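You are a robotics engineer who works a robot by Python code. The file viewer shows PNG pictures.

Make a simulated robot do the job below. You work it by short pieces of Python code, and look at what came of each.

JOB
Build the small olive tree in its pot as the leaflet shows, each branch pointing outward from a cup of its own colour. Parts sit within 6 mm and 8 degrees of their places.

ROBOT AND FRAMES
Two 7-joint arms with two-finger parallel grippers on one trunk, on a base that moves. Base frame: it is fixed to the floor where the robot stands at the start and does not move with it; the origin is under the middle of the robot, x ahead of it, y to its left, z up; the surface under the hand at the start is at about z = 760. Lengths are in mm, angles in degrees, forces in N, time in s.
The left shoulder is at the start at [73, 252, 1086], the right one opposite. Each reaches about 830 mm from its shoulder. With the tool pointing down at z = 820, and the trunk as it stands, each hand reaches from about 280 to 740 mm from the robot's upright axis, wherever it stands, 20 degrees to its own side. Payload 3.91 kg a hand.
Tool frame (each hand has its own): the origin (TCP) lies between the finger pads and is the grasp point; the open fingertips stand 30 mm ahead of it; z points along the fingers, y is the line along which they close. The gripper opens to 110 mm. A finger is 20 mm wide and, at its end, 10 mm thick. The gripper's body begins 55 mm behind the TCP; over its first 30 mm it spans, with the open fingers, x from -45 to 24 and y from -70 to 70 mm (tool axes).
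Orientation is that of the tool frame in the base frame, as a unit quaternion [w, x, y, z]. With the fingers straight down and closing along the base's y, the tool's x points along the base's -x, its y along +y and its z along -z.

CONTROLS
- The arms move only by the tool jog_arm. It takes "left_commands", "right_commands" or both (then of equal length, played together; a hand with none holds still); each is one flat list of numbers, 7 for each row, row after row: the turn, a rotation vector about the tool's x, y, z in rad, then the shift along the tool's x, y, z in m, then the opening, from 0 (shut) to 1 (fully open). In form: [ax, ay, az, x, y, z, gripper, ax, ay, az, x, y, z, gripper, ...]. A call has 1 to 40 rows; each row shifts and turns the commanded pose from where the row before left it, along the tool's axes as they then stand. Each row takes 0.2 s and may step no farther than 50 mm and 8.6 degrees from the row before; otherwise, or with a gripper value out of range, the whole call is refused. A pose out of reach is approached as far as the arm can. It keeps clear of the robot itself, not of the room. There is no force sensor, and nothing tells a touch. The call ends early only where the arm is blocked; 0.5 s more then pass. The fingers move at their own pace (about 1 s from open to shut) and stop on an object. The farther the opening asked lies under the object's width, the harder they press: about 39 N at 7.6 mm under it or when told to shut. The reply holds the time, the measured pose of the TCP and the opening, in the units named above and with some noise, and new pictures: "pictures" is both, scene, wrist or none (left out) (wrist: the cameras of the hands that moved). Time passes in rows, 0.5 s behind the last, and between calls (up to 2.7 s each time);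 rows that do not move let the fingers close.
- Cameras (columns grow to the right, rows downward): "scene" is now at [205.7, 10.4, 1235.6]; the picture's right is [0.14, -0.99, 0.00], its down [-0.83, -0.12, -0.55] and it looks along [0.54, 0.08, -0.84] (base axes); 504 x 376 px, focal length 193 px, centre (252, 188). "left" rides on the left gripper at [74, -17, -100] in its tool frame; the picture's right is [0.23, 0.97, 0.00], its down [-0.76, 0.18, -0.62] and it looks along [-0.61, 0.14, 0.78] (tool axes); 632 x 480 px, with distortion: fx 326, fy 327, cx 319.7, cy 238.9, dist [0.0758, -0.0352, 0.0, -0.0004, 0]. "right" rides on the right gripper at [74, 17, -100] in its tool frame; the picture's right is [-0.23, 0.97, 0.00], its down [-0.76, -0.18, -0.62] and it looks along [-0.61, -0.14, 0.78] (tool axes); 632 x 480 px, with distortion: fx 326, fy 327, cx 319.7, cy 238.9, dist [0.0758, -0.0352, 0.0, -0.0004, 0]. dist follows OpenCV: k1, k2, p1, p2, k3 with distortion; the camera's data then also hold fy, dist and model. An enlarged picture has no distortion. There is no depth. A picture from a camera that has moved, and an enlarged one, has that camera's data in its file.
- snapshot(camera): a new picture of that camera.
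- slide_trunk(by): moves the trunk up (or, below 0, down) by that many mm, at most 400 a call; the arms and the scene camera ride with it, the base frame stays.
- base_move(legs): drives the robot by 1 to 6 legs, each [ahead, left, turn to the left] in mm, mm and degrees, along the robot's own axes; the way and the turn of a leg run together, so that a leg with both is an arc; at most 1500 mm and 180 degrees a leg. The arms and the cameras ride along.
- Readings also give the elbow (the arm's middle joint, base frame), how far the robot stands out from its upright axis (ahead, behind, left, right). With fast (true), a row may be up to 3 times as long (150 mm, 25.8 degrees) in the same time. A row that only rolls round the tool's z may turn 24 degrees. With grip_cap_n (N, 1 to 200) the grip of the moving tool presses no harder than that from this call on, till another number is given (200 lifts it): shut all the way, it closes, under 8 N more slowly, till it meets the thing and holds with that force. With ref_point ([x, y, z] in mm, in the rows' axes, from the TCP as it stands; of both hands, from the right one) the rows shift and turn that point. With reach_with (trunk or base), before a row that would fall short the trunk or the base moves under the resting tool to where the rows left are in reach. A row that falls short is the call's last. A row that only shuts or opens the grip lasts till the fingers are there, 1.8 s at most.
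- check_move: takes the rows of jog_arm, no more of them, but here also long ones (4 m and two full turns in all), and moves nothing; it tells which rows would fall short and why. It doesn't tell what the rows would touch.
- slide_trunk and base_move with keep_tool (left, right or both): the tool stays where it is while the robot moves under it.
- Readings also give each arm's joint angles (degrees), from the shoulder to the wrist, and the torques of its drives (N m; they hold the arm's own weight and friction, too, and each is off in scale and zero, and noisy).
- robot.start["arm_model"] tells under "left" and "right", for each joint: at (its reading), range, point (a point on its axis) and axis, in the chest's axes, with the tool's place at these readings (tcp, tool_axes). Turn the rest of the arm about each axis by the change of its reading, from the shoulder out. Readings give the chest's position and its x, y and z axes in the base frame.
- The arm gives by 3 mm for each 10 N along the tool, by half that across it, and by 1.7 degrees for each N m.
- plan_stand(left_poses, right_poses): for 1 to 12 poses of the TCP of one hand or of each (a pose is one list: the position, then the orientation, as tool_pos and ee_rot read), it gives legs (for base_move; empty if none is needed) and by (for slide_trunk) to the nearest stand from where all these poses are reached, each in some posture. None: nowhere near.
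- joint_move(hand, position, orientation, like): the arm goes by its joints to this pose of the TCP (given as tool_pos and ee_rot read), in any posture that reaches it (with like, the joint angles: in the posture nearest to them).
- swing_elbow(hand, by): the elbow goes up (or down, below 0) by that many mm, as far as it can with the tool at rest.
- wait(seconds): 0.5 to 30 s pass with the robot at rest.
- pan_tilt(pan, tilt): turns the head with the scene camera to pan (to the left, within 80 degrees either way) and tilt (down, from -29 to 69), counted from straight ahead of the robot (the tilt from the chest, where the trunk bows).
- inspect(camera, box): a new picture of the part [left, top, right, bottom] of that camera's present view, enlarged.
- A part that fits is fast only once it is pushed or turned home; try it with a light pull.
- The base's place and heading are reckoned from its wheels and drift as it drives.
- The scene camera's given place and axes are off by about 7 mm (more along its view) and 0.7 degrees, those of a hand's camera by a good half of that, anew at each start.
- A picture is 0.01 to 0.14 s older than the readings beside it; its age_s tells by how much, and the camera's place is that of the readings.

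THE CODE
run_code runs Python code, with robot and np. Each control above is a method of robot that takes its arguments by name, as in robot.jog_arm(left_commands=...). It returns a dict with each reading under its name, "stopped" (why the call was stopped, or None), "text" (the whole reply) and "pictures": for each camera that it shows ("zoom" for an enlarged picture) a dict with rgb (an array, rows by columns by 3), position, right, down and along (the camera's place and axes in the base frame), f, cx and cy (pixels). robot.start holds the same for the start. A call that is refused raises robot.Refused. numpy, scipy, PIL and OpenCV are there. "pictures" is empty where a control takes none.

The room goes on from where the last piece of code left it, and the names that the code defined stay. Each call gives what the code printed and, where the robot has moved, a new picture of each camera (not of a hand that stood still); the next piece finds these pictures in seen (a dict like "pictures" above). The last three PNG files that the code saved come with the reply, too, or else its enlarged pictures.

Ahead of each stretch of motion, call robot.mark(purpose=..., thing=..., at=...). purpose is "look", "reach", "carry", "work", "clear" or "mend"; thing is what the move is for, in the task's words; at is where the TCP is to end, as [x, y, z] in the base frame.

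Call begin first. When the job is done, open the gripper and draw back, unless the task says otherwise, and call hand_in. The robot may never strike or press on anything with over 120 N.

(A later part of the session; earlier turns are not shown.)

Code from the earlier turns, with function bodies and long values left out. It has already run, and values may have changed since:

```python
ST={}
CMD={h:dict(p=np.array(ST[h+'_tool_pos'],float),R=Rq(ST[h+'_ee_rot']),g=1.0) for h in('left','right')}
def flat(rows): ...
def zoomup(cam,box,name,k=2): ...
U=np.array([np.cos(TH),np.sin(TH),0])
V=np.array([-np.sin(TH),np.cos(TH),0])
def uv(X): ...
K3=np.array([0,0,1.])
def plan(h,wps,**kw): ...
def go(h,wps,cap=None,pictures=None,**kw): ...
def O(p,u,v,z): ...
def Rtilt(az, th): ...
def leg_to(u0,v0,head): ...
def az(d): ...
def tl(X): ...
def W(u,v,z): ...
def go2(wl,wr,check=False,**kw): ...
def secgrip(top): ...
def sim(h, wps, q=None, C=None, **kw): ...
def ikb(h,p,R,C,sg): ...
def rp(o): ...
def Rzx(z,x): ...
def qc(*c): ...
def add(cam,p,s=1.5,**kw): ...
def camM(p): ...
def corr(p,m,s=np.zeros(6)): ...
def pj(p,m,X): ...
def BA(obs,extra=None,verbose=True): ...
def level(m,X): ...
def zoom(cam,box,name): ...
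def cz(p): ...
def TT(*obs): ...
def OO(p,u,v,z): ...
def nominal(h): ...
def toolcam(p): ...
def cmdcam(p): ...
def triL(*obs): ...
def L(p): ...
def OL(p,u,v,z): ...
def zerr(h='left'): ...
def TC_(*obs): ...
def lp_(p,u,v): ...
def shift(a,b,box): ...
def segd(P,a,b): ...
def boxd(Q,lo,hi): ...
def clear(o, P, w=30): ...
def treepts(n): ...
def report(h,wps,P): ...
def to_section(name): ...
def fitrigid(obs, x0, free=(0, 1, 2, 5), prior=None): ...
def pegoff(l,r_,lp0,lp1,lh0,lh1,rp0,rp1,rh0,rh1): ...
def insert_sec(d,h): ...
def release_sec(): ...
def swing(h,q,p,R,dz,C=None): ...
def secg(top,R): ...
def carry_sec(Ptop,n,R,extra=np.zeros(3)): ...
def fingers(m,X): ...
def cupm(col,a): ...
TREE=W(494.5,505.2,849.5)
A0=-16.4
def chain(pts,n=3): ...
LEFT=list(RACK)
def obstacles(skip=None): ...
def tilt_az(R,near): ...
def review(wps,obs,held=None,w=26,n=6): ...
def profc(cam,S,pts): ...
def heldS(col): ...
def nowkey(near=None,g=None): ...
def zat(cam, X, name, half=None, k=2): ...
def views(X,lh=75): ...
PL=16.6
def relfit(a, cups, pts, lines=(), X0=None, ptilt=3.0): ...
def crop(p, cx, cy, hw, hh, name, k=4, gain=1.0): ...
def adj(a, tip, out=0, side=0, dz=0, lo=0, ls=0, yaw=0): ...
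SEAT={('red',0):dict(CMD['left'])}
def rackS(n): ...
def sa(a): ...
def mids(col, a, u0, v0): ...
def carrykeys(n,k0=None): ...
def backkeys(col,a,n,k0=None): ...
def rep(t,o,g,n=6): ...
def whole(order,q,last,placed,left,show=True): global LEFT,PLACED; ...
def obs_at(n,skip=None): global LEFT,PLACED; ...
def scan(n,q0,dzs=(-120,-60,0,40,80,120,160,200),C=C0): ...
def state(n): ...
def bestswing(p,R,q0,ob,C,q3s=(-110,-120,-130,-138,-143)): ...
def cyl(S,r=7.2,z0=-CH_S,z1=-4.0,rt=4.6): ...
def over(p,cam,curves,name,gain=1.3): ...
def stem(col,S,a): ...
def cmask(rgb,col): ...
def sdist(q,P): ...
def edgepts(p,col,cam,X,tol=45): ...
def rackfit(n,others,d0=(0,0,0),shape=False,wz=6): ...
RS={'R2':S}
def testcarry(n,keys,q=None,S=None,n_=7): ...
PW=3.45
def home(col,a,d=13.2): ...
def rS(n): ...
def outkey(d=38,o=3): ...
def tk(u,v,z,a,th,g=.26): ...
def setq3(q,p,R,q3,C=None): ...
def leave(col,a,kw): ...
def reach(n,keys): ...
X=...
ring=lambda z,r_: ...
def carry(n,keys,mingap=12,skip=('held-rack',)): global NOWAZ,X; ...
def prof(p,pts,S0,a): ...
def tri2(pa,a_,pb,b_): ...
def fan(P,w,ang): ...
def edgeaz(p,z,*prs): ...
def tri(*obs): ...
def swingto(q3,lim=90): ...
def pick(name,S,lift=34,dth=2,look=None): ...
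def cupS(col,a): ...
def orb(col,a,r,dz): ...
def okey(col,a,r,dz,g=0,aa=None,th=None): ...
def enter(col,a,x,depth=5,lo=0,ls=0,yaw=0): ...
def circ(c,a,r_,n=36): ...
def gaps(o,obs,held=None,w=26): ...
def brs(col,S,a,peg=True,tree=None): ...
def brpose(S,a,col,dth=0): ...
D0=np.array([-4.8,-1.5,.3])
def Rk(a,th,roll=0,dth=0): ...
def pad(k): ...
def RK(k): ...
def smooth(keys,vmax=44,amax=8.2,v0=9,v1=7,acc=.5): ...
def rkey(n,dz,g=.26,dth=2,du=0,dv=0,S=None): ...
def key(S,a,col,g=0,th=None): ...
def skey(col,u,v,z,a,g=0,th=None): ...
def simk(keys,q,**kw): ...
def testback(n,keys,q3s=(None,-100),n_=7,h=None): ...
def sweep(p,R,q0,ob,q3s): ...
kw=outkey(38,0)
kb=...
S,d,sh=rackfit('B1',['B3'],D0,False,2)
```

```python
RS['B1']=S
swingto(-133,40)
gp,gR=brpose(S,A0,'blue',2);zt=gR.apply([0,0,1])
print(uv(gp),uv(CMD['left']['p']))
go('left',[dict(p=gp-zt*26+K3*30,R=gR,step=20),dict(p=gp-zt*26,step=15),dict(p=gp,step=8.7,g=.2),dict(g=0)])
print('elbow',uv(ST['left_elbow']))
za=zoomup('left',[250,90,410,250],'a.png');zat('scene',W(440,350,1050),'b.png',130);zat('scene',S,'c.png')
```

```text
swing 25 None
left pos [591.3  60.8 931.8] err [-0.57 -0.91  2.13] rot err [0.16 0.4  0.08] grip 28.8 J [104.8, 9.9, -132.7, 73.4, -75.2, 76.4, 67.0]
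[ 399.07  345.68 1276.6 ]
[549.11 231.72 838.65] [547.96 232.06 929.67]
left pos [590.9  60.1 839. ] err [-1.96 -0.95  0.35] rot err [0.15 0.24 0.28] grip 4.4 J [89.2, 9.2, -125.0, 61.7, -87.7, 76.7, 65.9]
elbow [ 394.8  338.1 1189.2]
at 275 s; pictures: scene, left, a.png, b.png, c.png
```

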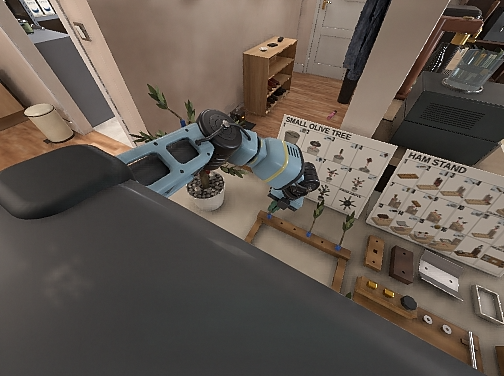

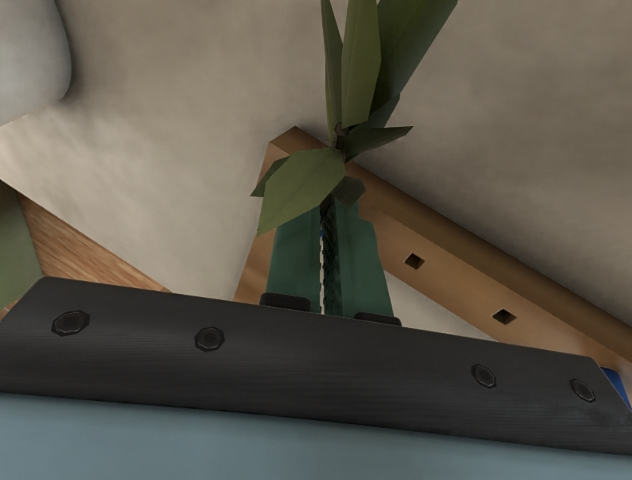

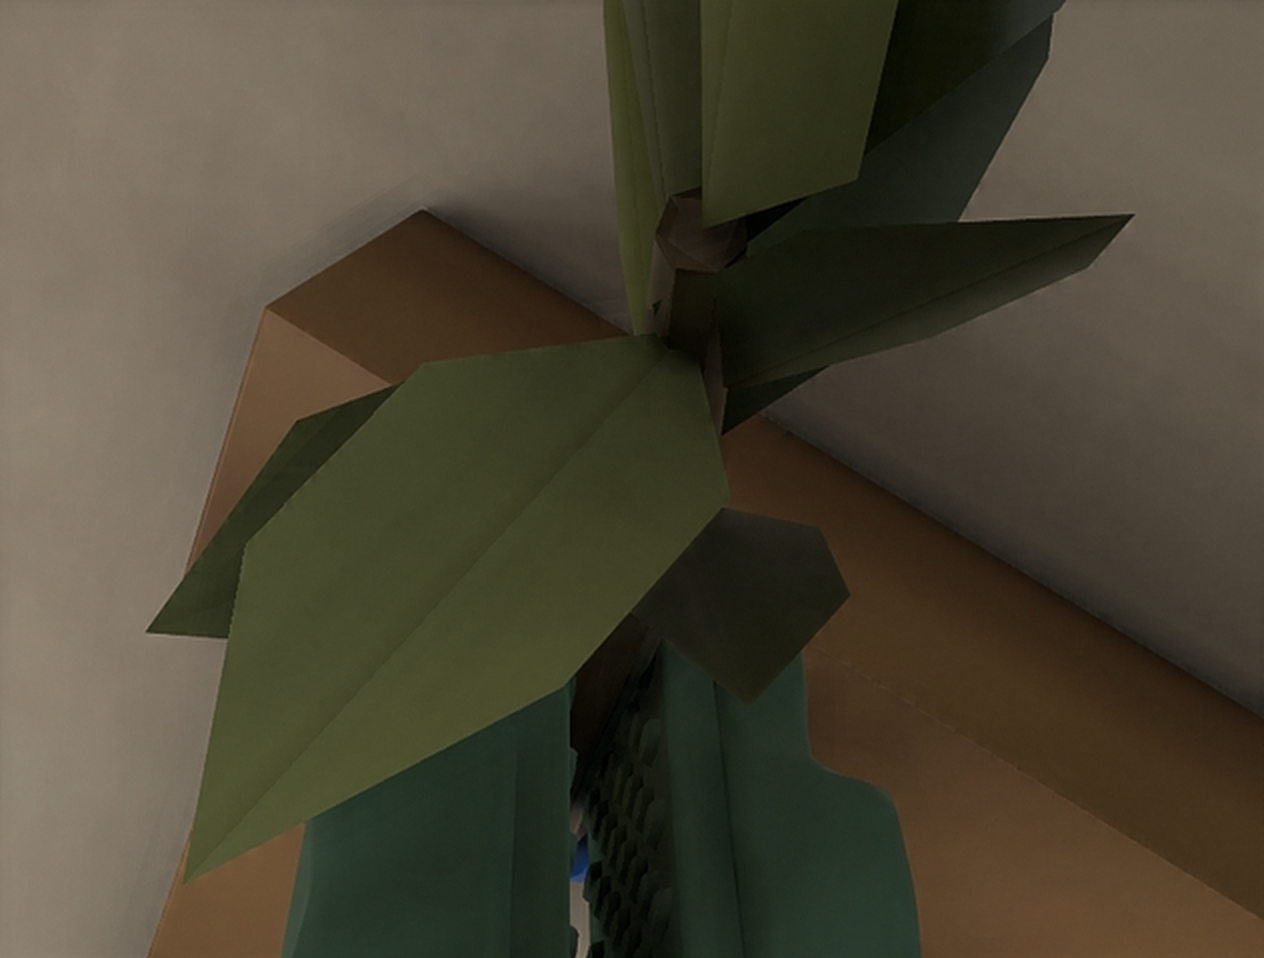

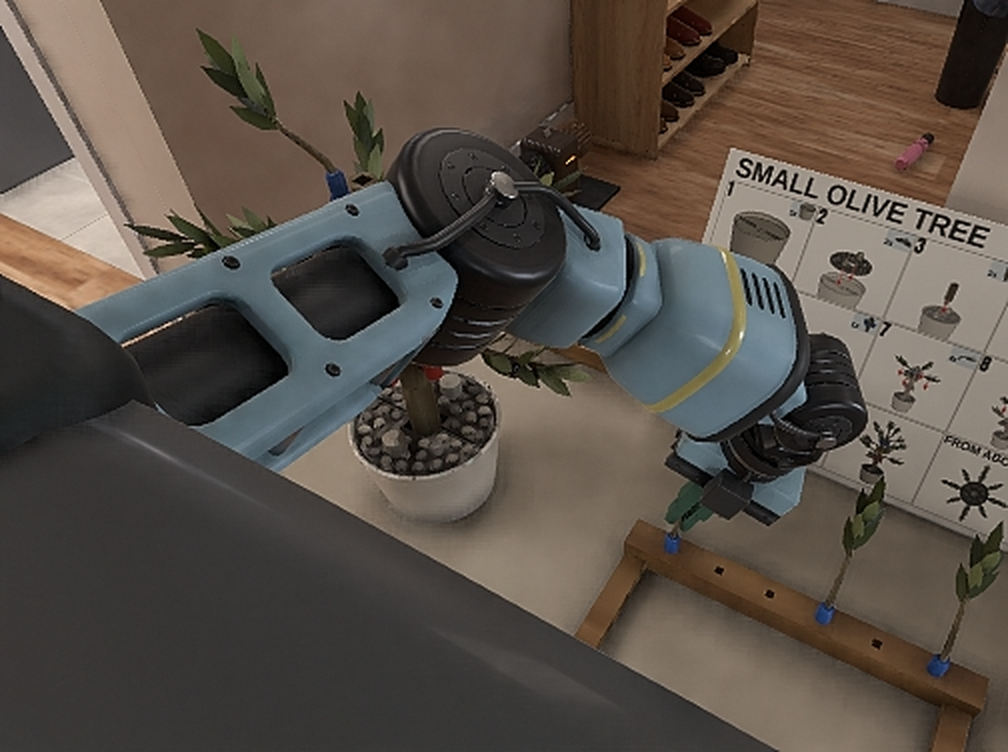

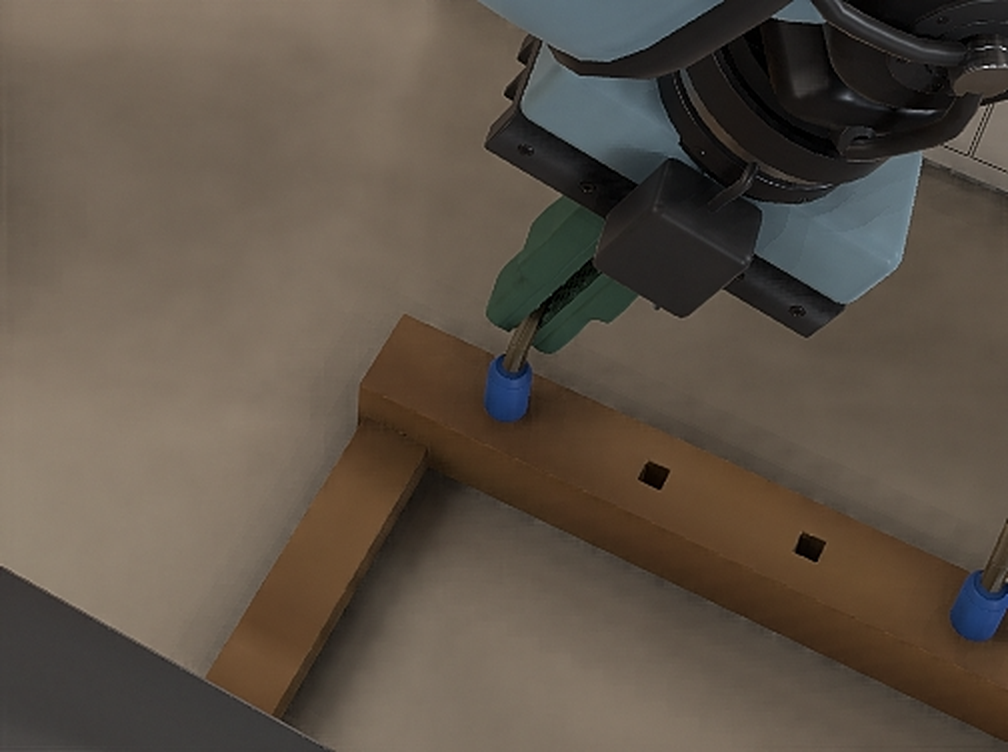

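```python
LEFT.remove('B1')
k0=rkey('B1',0,0,S=S)
keys=[rkey('B1',34,0,S=S),rkey('B1',120,0,dth=1,du=-1,S=S),skey('blue',530,265,1070,0),skey('blue',536,380,1168,-1),skey('blue',530,475,1168,-2),okey('blue',0,29,31)]
testcarry('B1',keys)
print(robot.check_move(left_commands=flat(plan('left',[dict(p=keys[0][0],step=40)]+smooth(keys))[0]))['text'])
```

```text
carry 16 end [ 131   49 -122   83  -87  101   35] elb [ 279  546 1372] mg 11.7 ik 0.0 held-placed:28@11 held-trunk:34@12 fing-placed:36@11 elbow-placed:41@0 upper-placed:43@0 fore-placed:44@0 body-placed:44@3
 last 3 end [ 131   49 -122   83  -87  101   35] elb [ 279  546 1372] mg 12.8 ik 0.0 held-trunk:3@2 held-placed:29@2 fing-trunk:42@2 fing-placed:51@2
 seat 3 end [ 128   50 -123   85  -88   98   37] elb [ 281  549 1360] mg 15.0 ik 0.0 fing-trunk:20@2 fing-placed:35@2 body-placed:44@2 body-trunk:85@2 fore-placed:120@2
every row is in reach
at 275 s; pictures: scene
```

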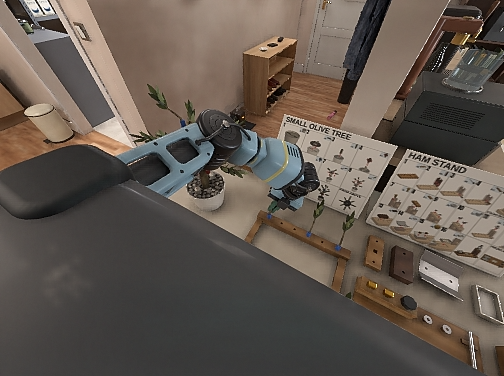

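```python
robot.mark(purpose='carry',thing='blue branch',at=list(map(float,brpose(cupS('blue',0),A0,'blue')[0])))
go('left',[dict(p=gp+K3*6,step=3),dict(p=gp+K3*34,step=9.5)])
zl=zoomup('left',[250,90,410,250],'a.png');zs=zat('scene',S+K3*10,'c.png')
```

```text
left pos [590.7  61.9 873.6] err [-2.16  0.85  0.95] rot err [0.15 0.24 0.28] grip 4.4 J [93.4, 11.3, -124.0, 67.0, -86.8, 79.2, 67.3]
at 276 s; pictures: scene, left, a.png, c.png
```

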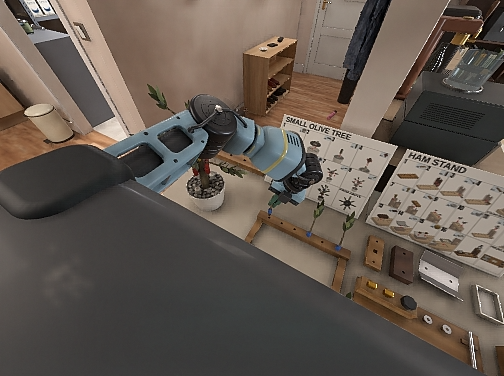

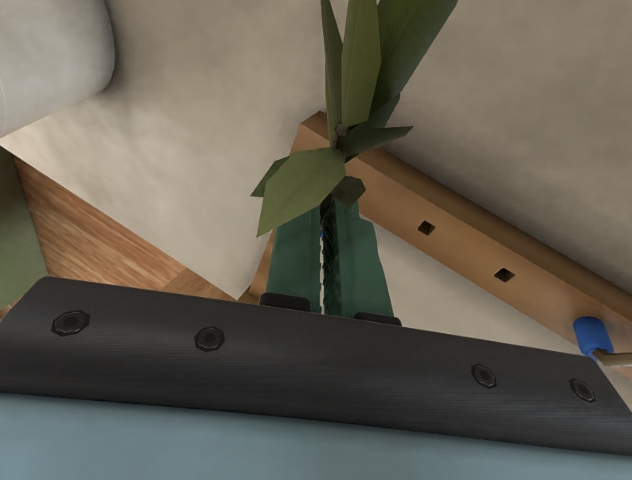

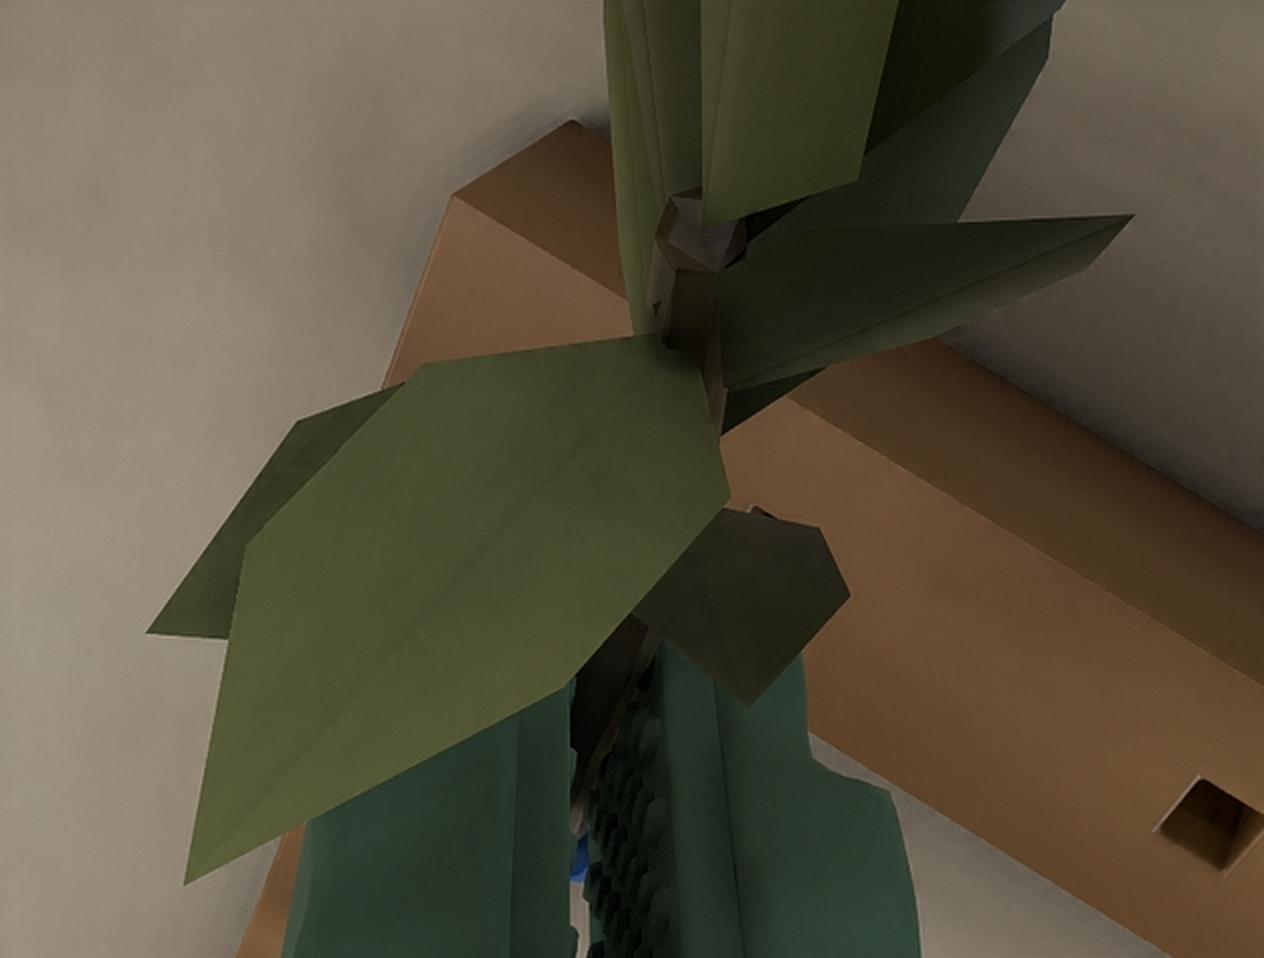

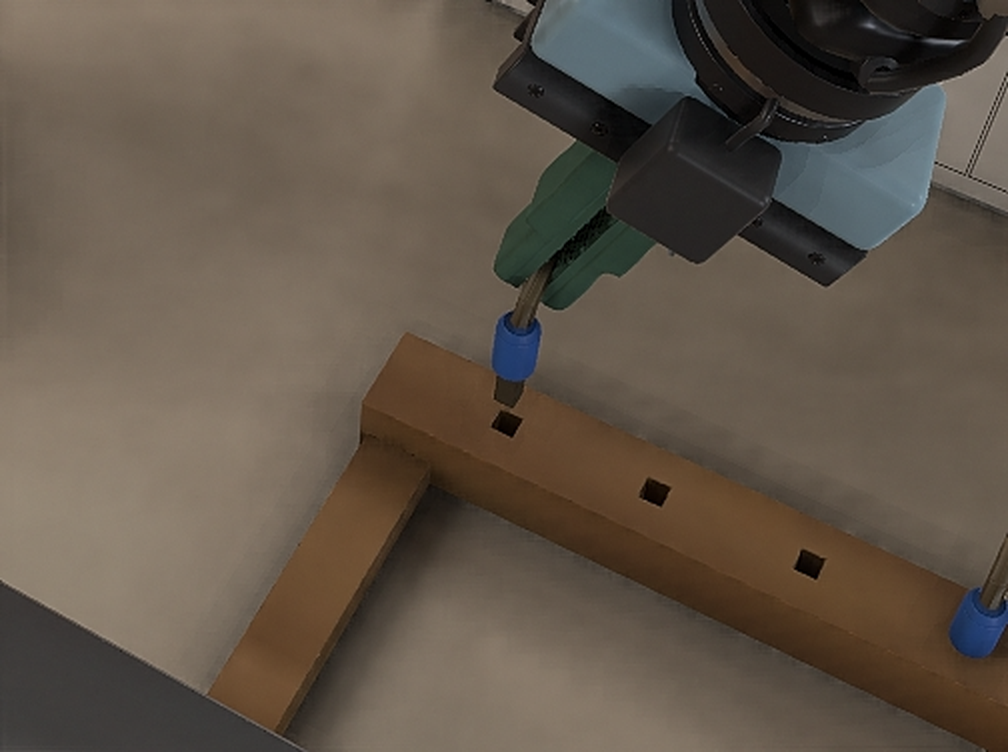

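```python
print(np.linalg.norm(keys[0][0]-CMD['left']['p']),(RK(keys[0])*CMD['left']['R'].inv()).magnitude())
va=carry('B1',keys,15)
```

```text
0.0 1.6851850314689912e-16
c 16 end [ 130   49 -122   83  -87  101   35] elb [ 279  546 1371] mg 11.6 ik 0.0 held-placed:28@11 held-trunk:34@12 fing-placed:36@11 elbow-placed:40@0 upper-placed:42@0 fore-placed:43@0 body-placed:44@3 fing-trunk:64@12
every row is in reach
left pos [ 669.1  314.1 1188.5] err [-0.69 -1.65  0.1 ] rot err [0.12 0.05 0.2 ] grip 4.4 J [131.0, 48.9, -122.2, 84.0, -86.7, 101.3, 36.1]
at 280 s; pictures: scene, left, a.png, b.png, c.png
```

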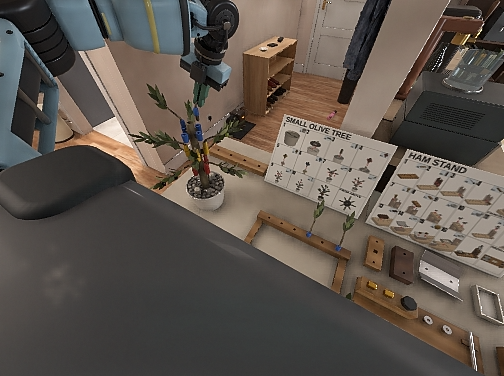

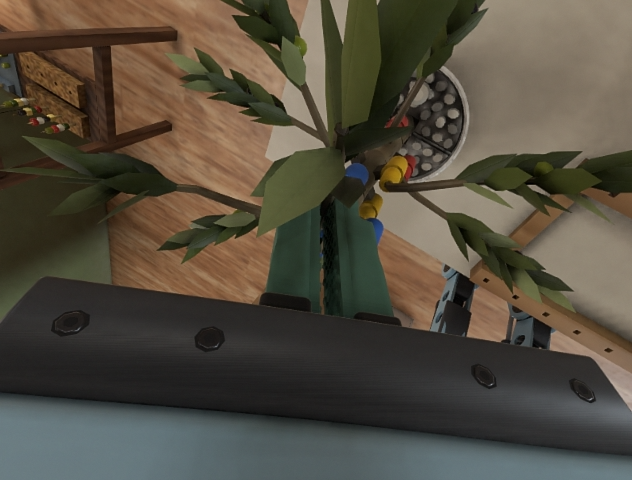

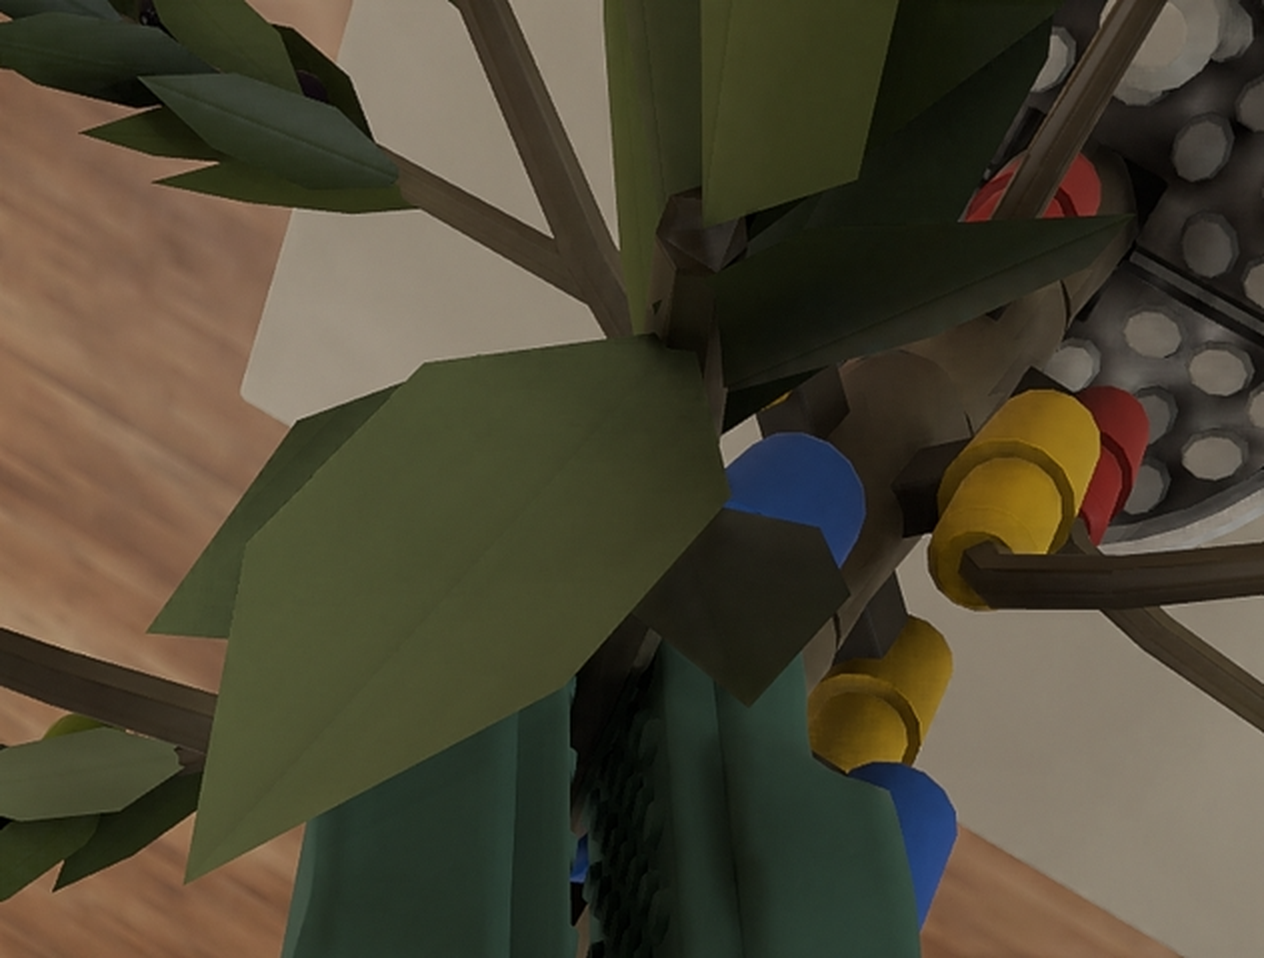

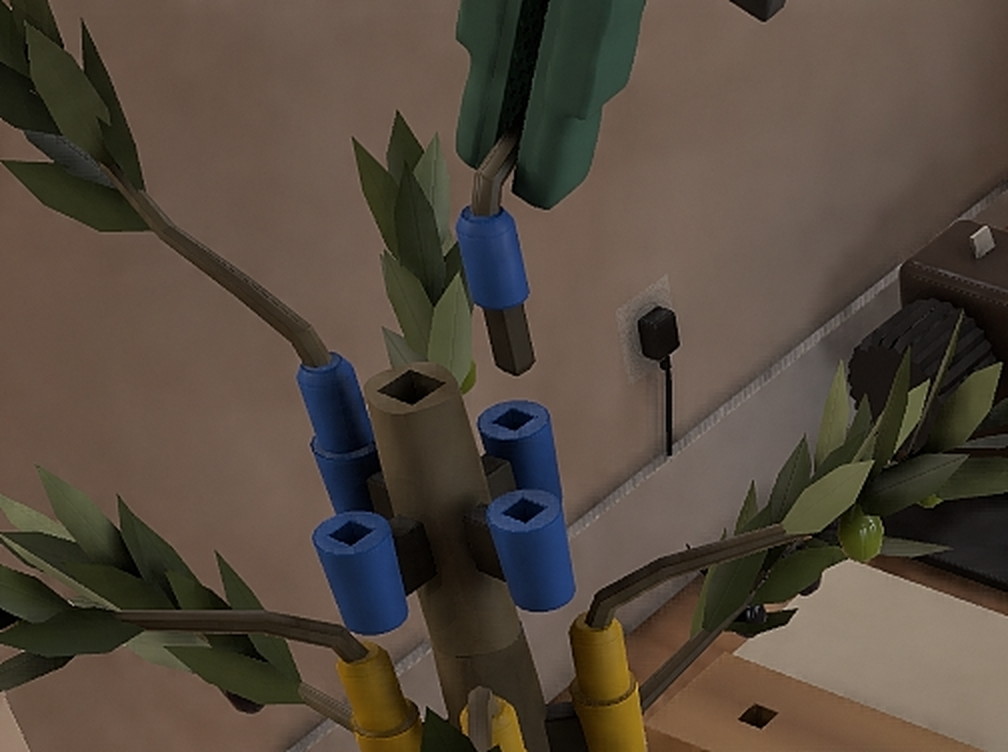

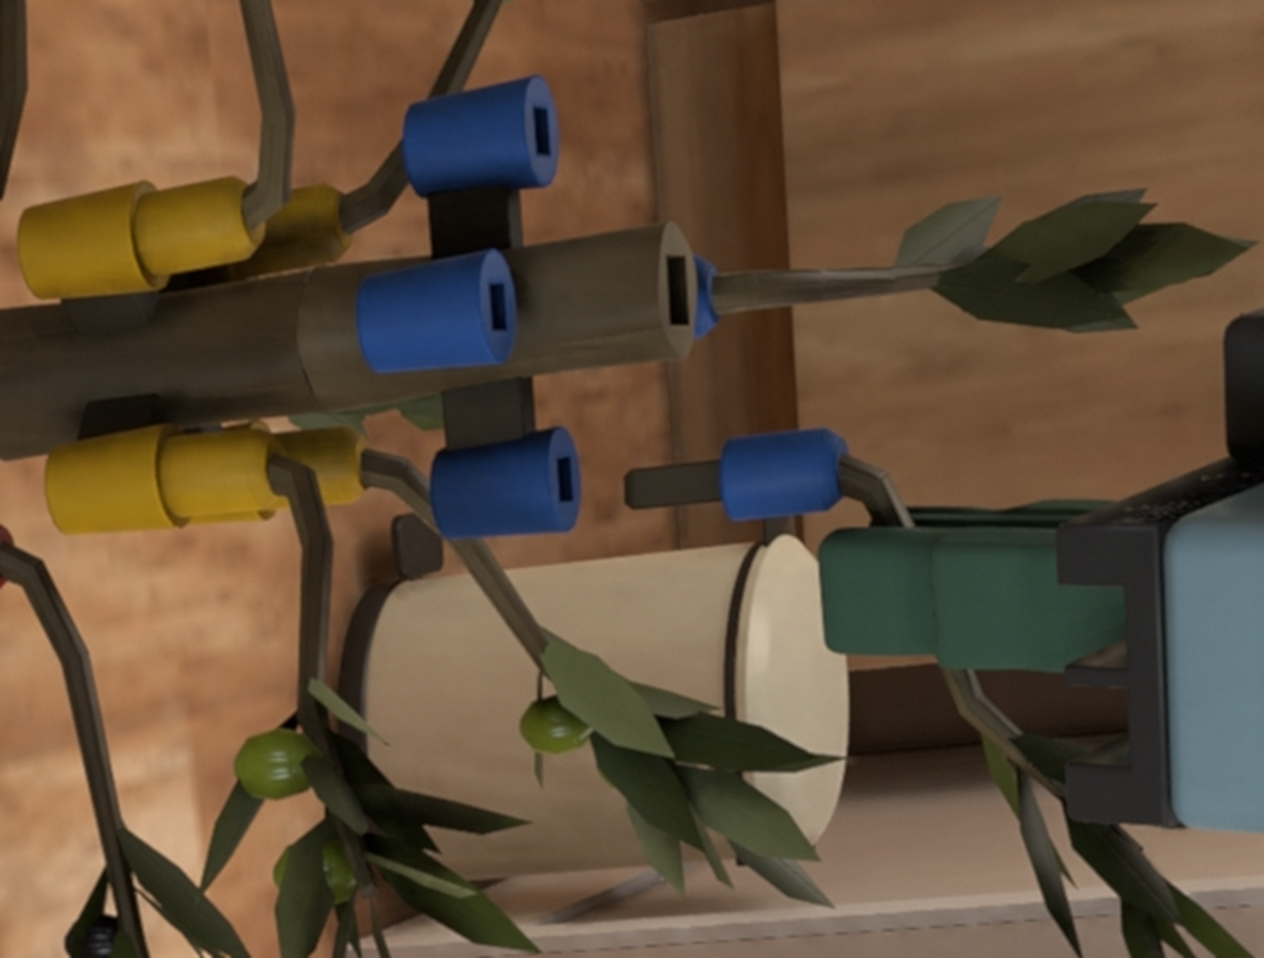

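```python
crop(va[1],515,385,60,65,'a.png',8,1.6);crop(va[2],700,490,170,80,'b.png',4,1.6);crop(va[1],500,270,60,65,'c.png',8,1.6)
```

```text
at 280 s; pictures: a.png, b.png, c.png
```

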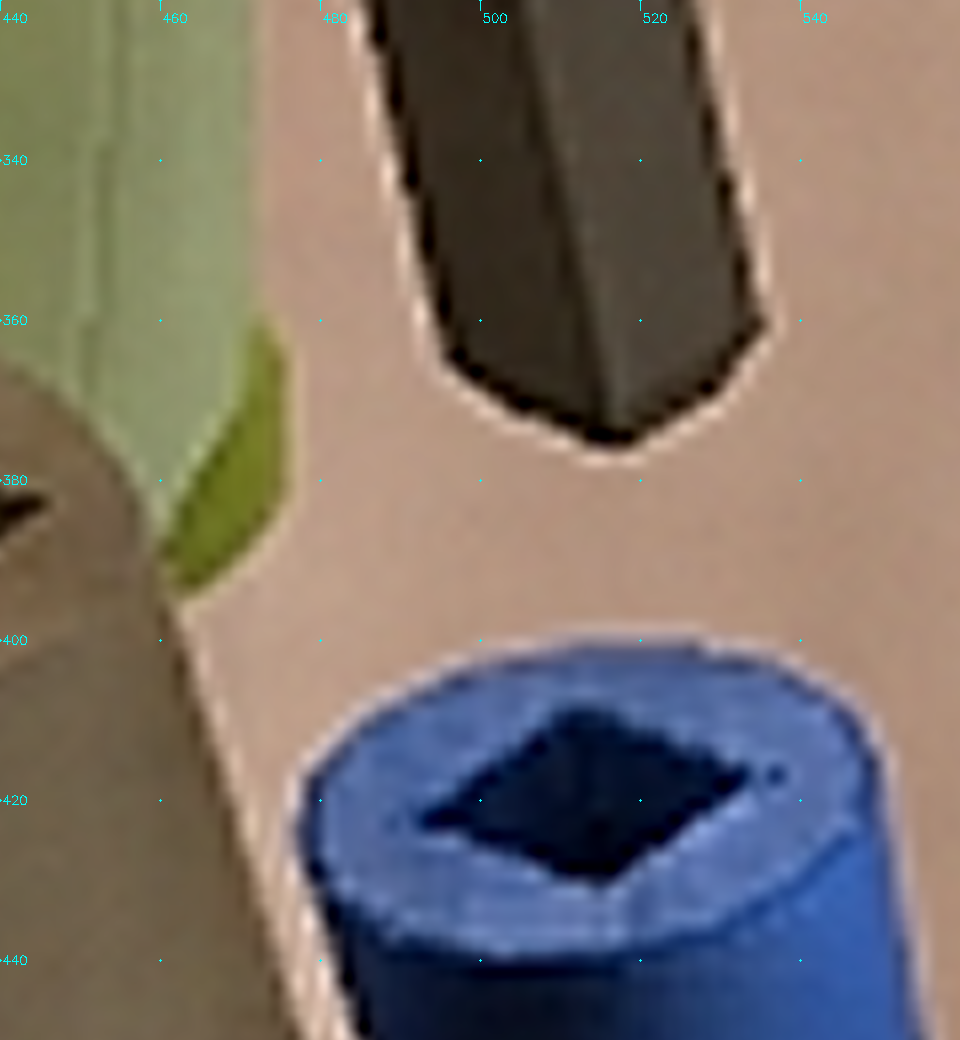

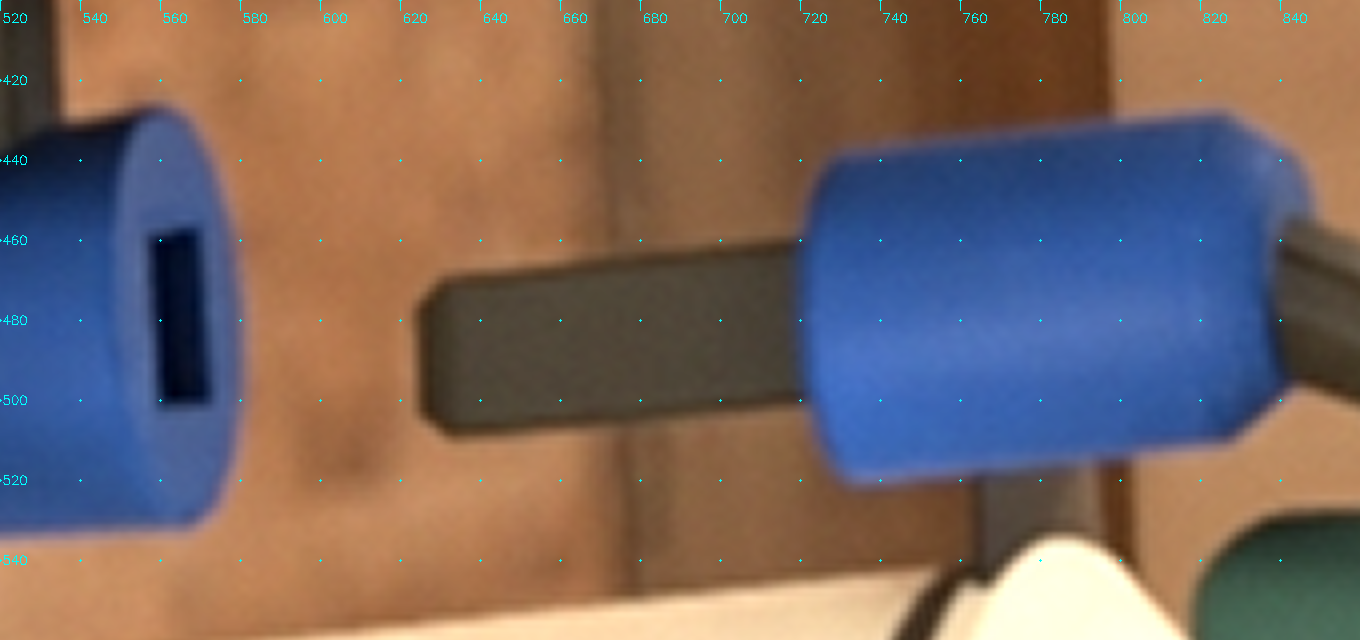

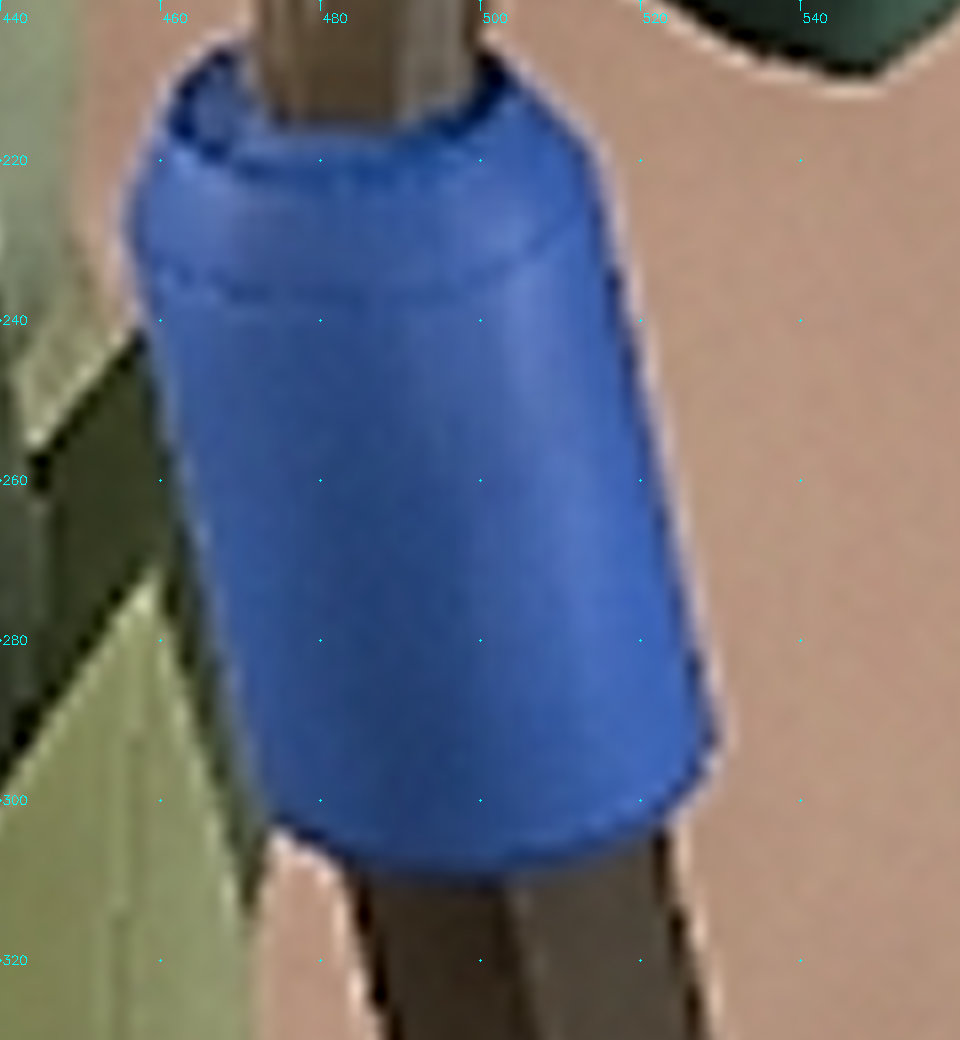

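```python
x,H=relfit(A0-2,[(va[1],514,419.4),(va[2],564.8,479.5)],
 [(va[1],(-PW,PW,-PL),495,365),(va[1],(-PW,-PW,-PL),517,377),(va[1],(PW,-PW,-PL),536,360.5),(va[2],(-PW,-PW,-PL),630.5,469.5),(va[2],(PW,-PW,-PL),633,509)],
 [(va[2],715,480.6),(va[2],740,479.0),(va[2],820,469.3),(va[1],506.7,320),(va[1],488,240),(va[1],499.5,290)],X0=X)
edgeaz(va[1],X[2],((491,422.5),(513.5,407.5)),((515,431),(537,416.5)),((515,431),(491,422.5)),((537,416.5),(513.5,407.5)))
print(uv(CMD['left']['p']),uv(ST['left_tool_pos']))
```

```text
cup [ 523.44  505.26 1105.29] | peg out 3.11 side -1.75 up 14.58 | lean out 0.7 side -0.4 yaw -0.3 sd [0.13 0.25 0.15 0.36 0.76 1.3 ] res [ 0.7  0.7 -0.2 -2.9 -0.4  0.6 -0.4 -0.3 -0.7  0.7  0.1 -1.   0.2 -0.6  0.4 -0. ]
len 8.3 az 356.6 | len 8.0 az 355.8 | len 7.8 az 89.9 | len 7.9 az 87.8 | 
[ 548.2   497.78 1188.4 ] [ 548.03  496.   1188.5 ]
at 280 s; pictures: none, as the robot has not moved
```

```python
vb=enter('blue',0,x,lo=-.4,ls=.2,yaw=0);crop(vb[1],515,405,60,60,'a.png',8,1.6)
```

```text
left pos [ 665.5  317.7 1170.4] err [-1.38 -0.66  1.45] rot err [0.15 0.1  0.35] grip 4.4 J [129.8, 50.3, -122.6, 86.3, -88.0, 99.6, 37.7]
zerr 1.454843940940691
at 281 s; pictures: scene, left, b.png, c.png, a.png
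```

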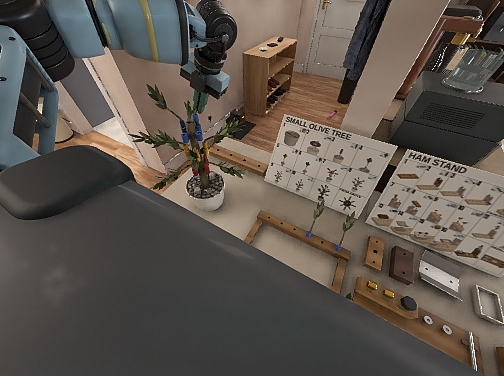

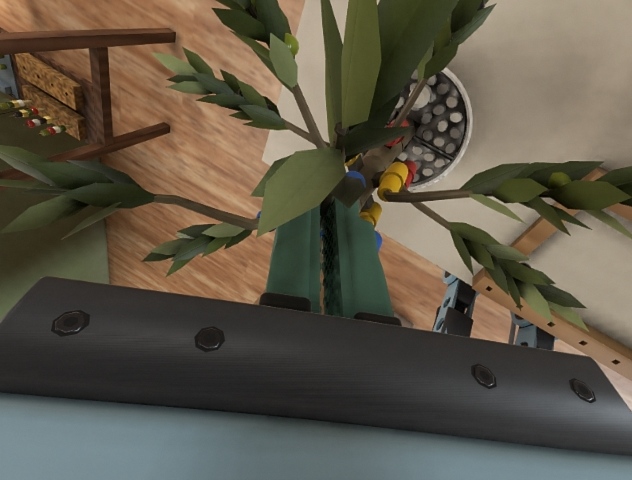

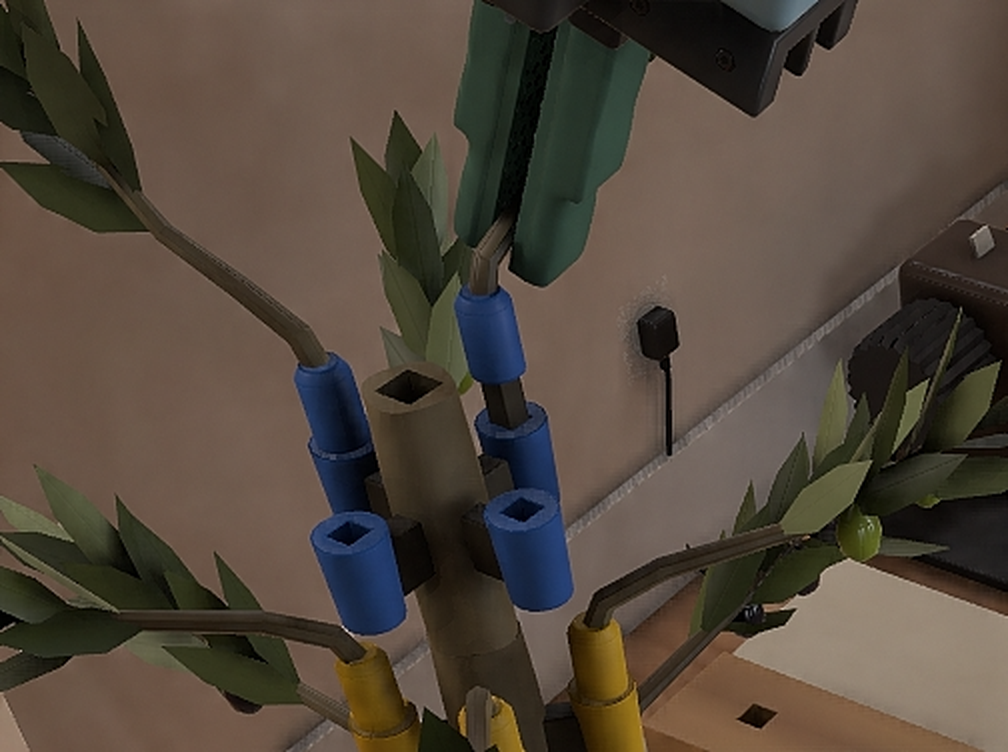

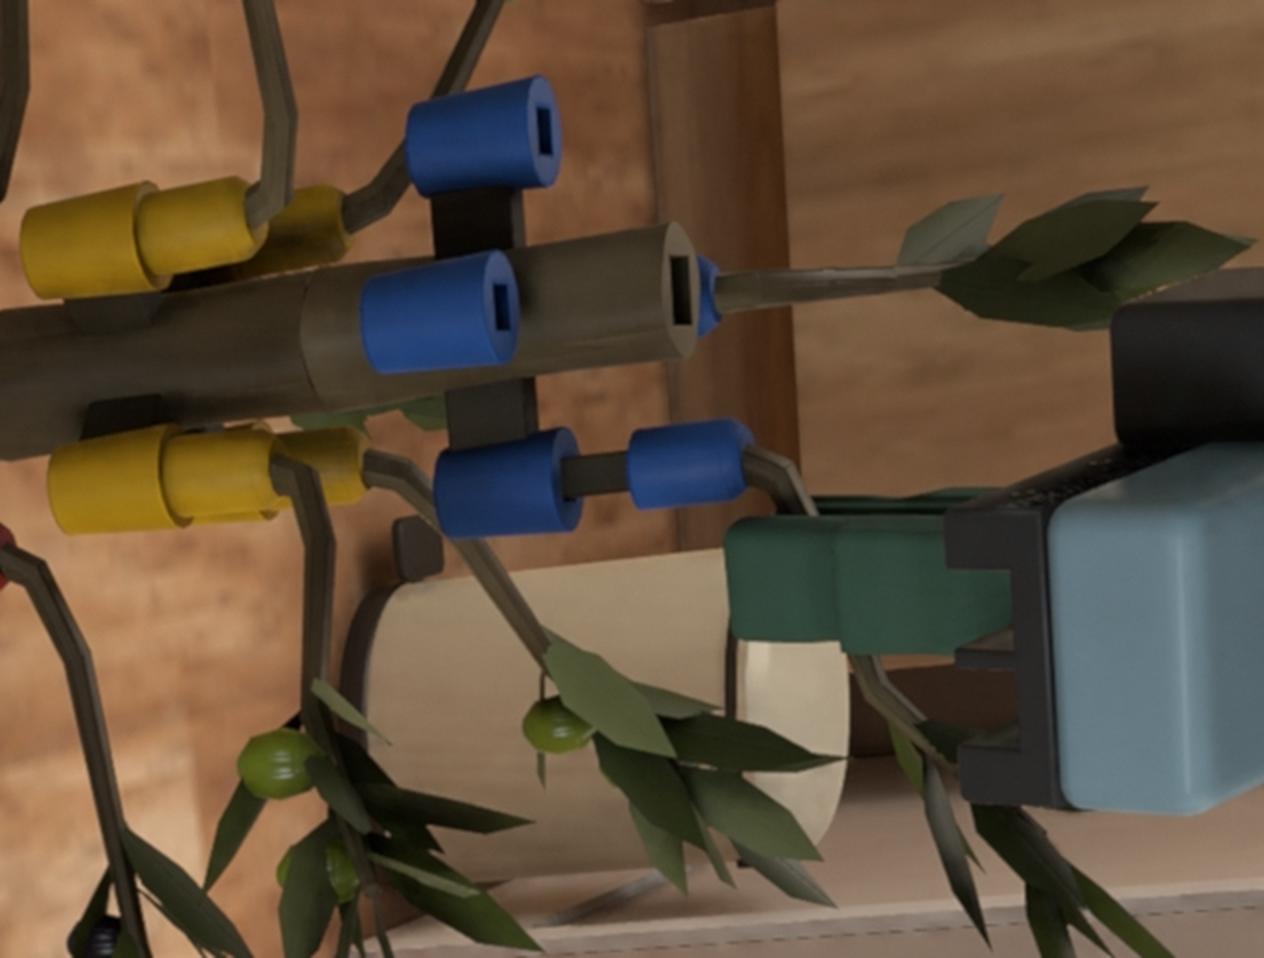

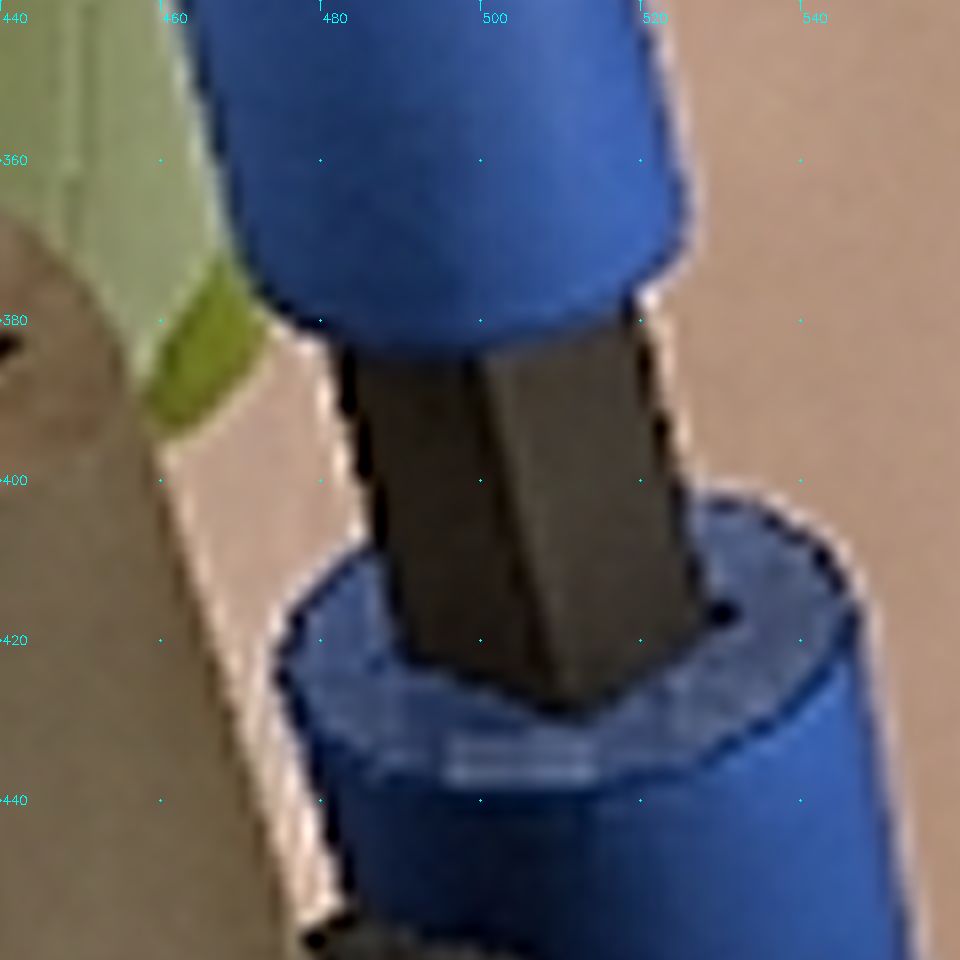

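```python
c=CMD['left'];z0=zerr();p0=c['p']+U*0.2-V*0.5
go('left',[dict(p=p0-K3*5,step=5.3),dict(p=p0-K3*10,step=5),dict(p=p0-K3*13.8,step=3.9)]);print('zerr',z0,zerr());SEAT[('blue',0)]=dict(CMD['left'])
vc=zat('scene',X+K3*12,'b.png'),zat('right',X+K3*12,'c.png')
```

```text
left pos [ 664.3  316.3 1155.8] err [-2.63 -1.53  0.65] rot err [0.15 0.1  0.35] grip 4.4 J [128.5, 50.6, -122.8, 87.3, -88.6, 98.3, 38.8]
zerr 1.454843940940691 0.6548439409405091
at 282 s; pictures: scene, left, b.png, c.png
```

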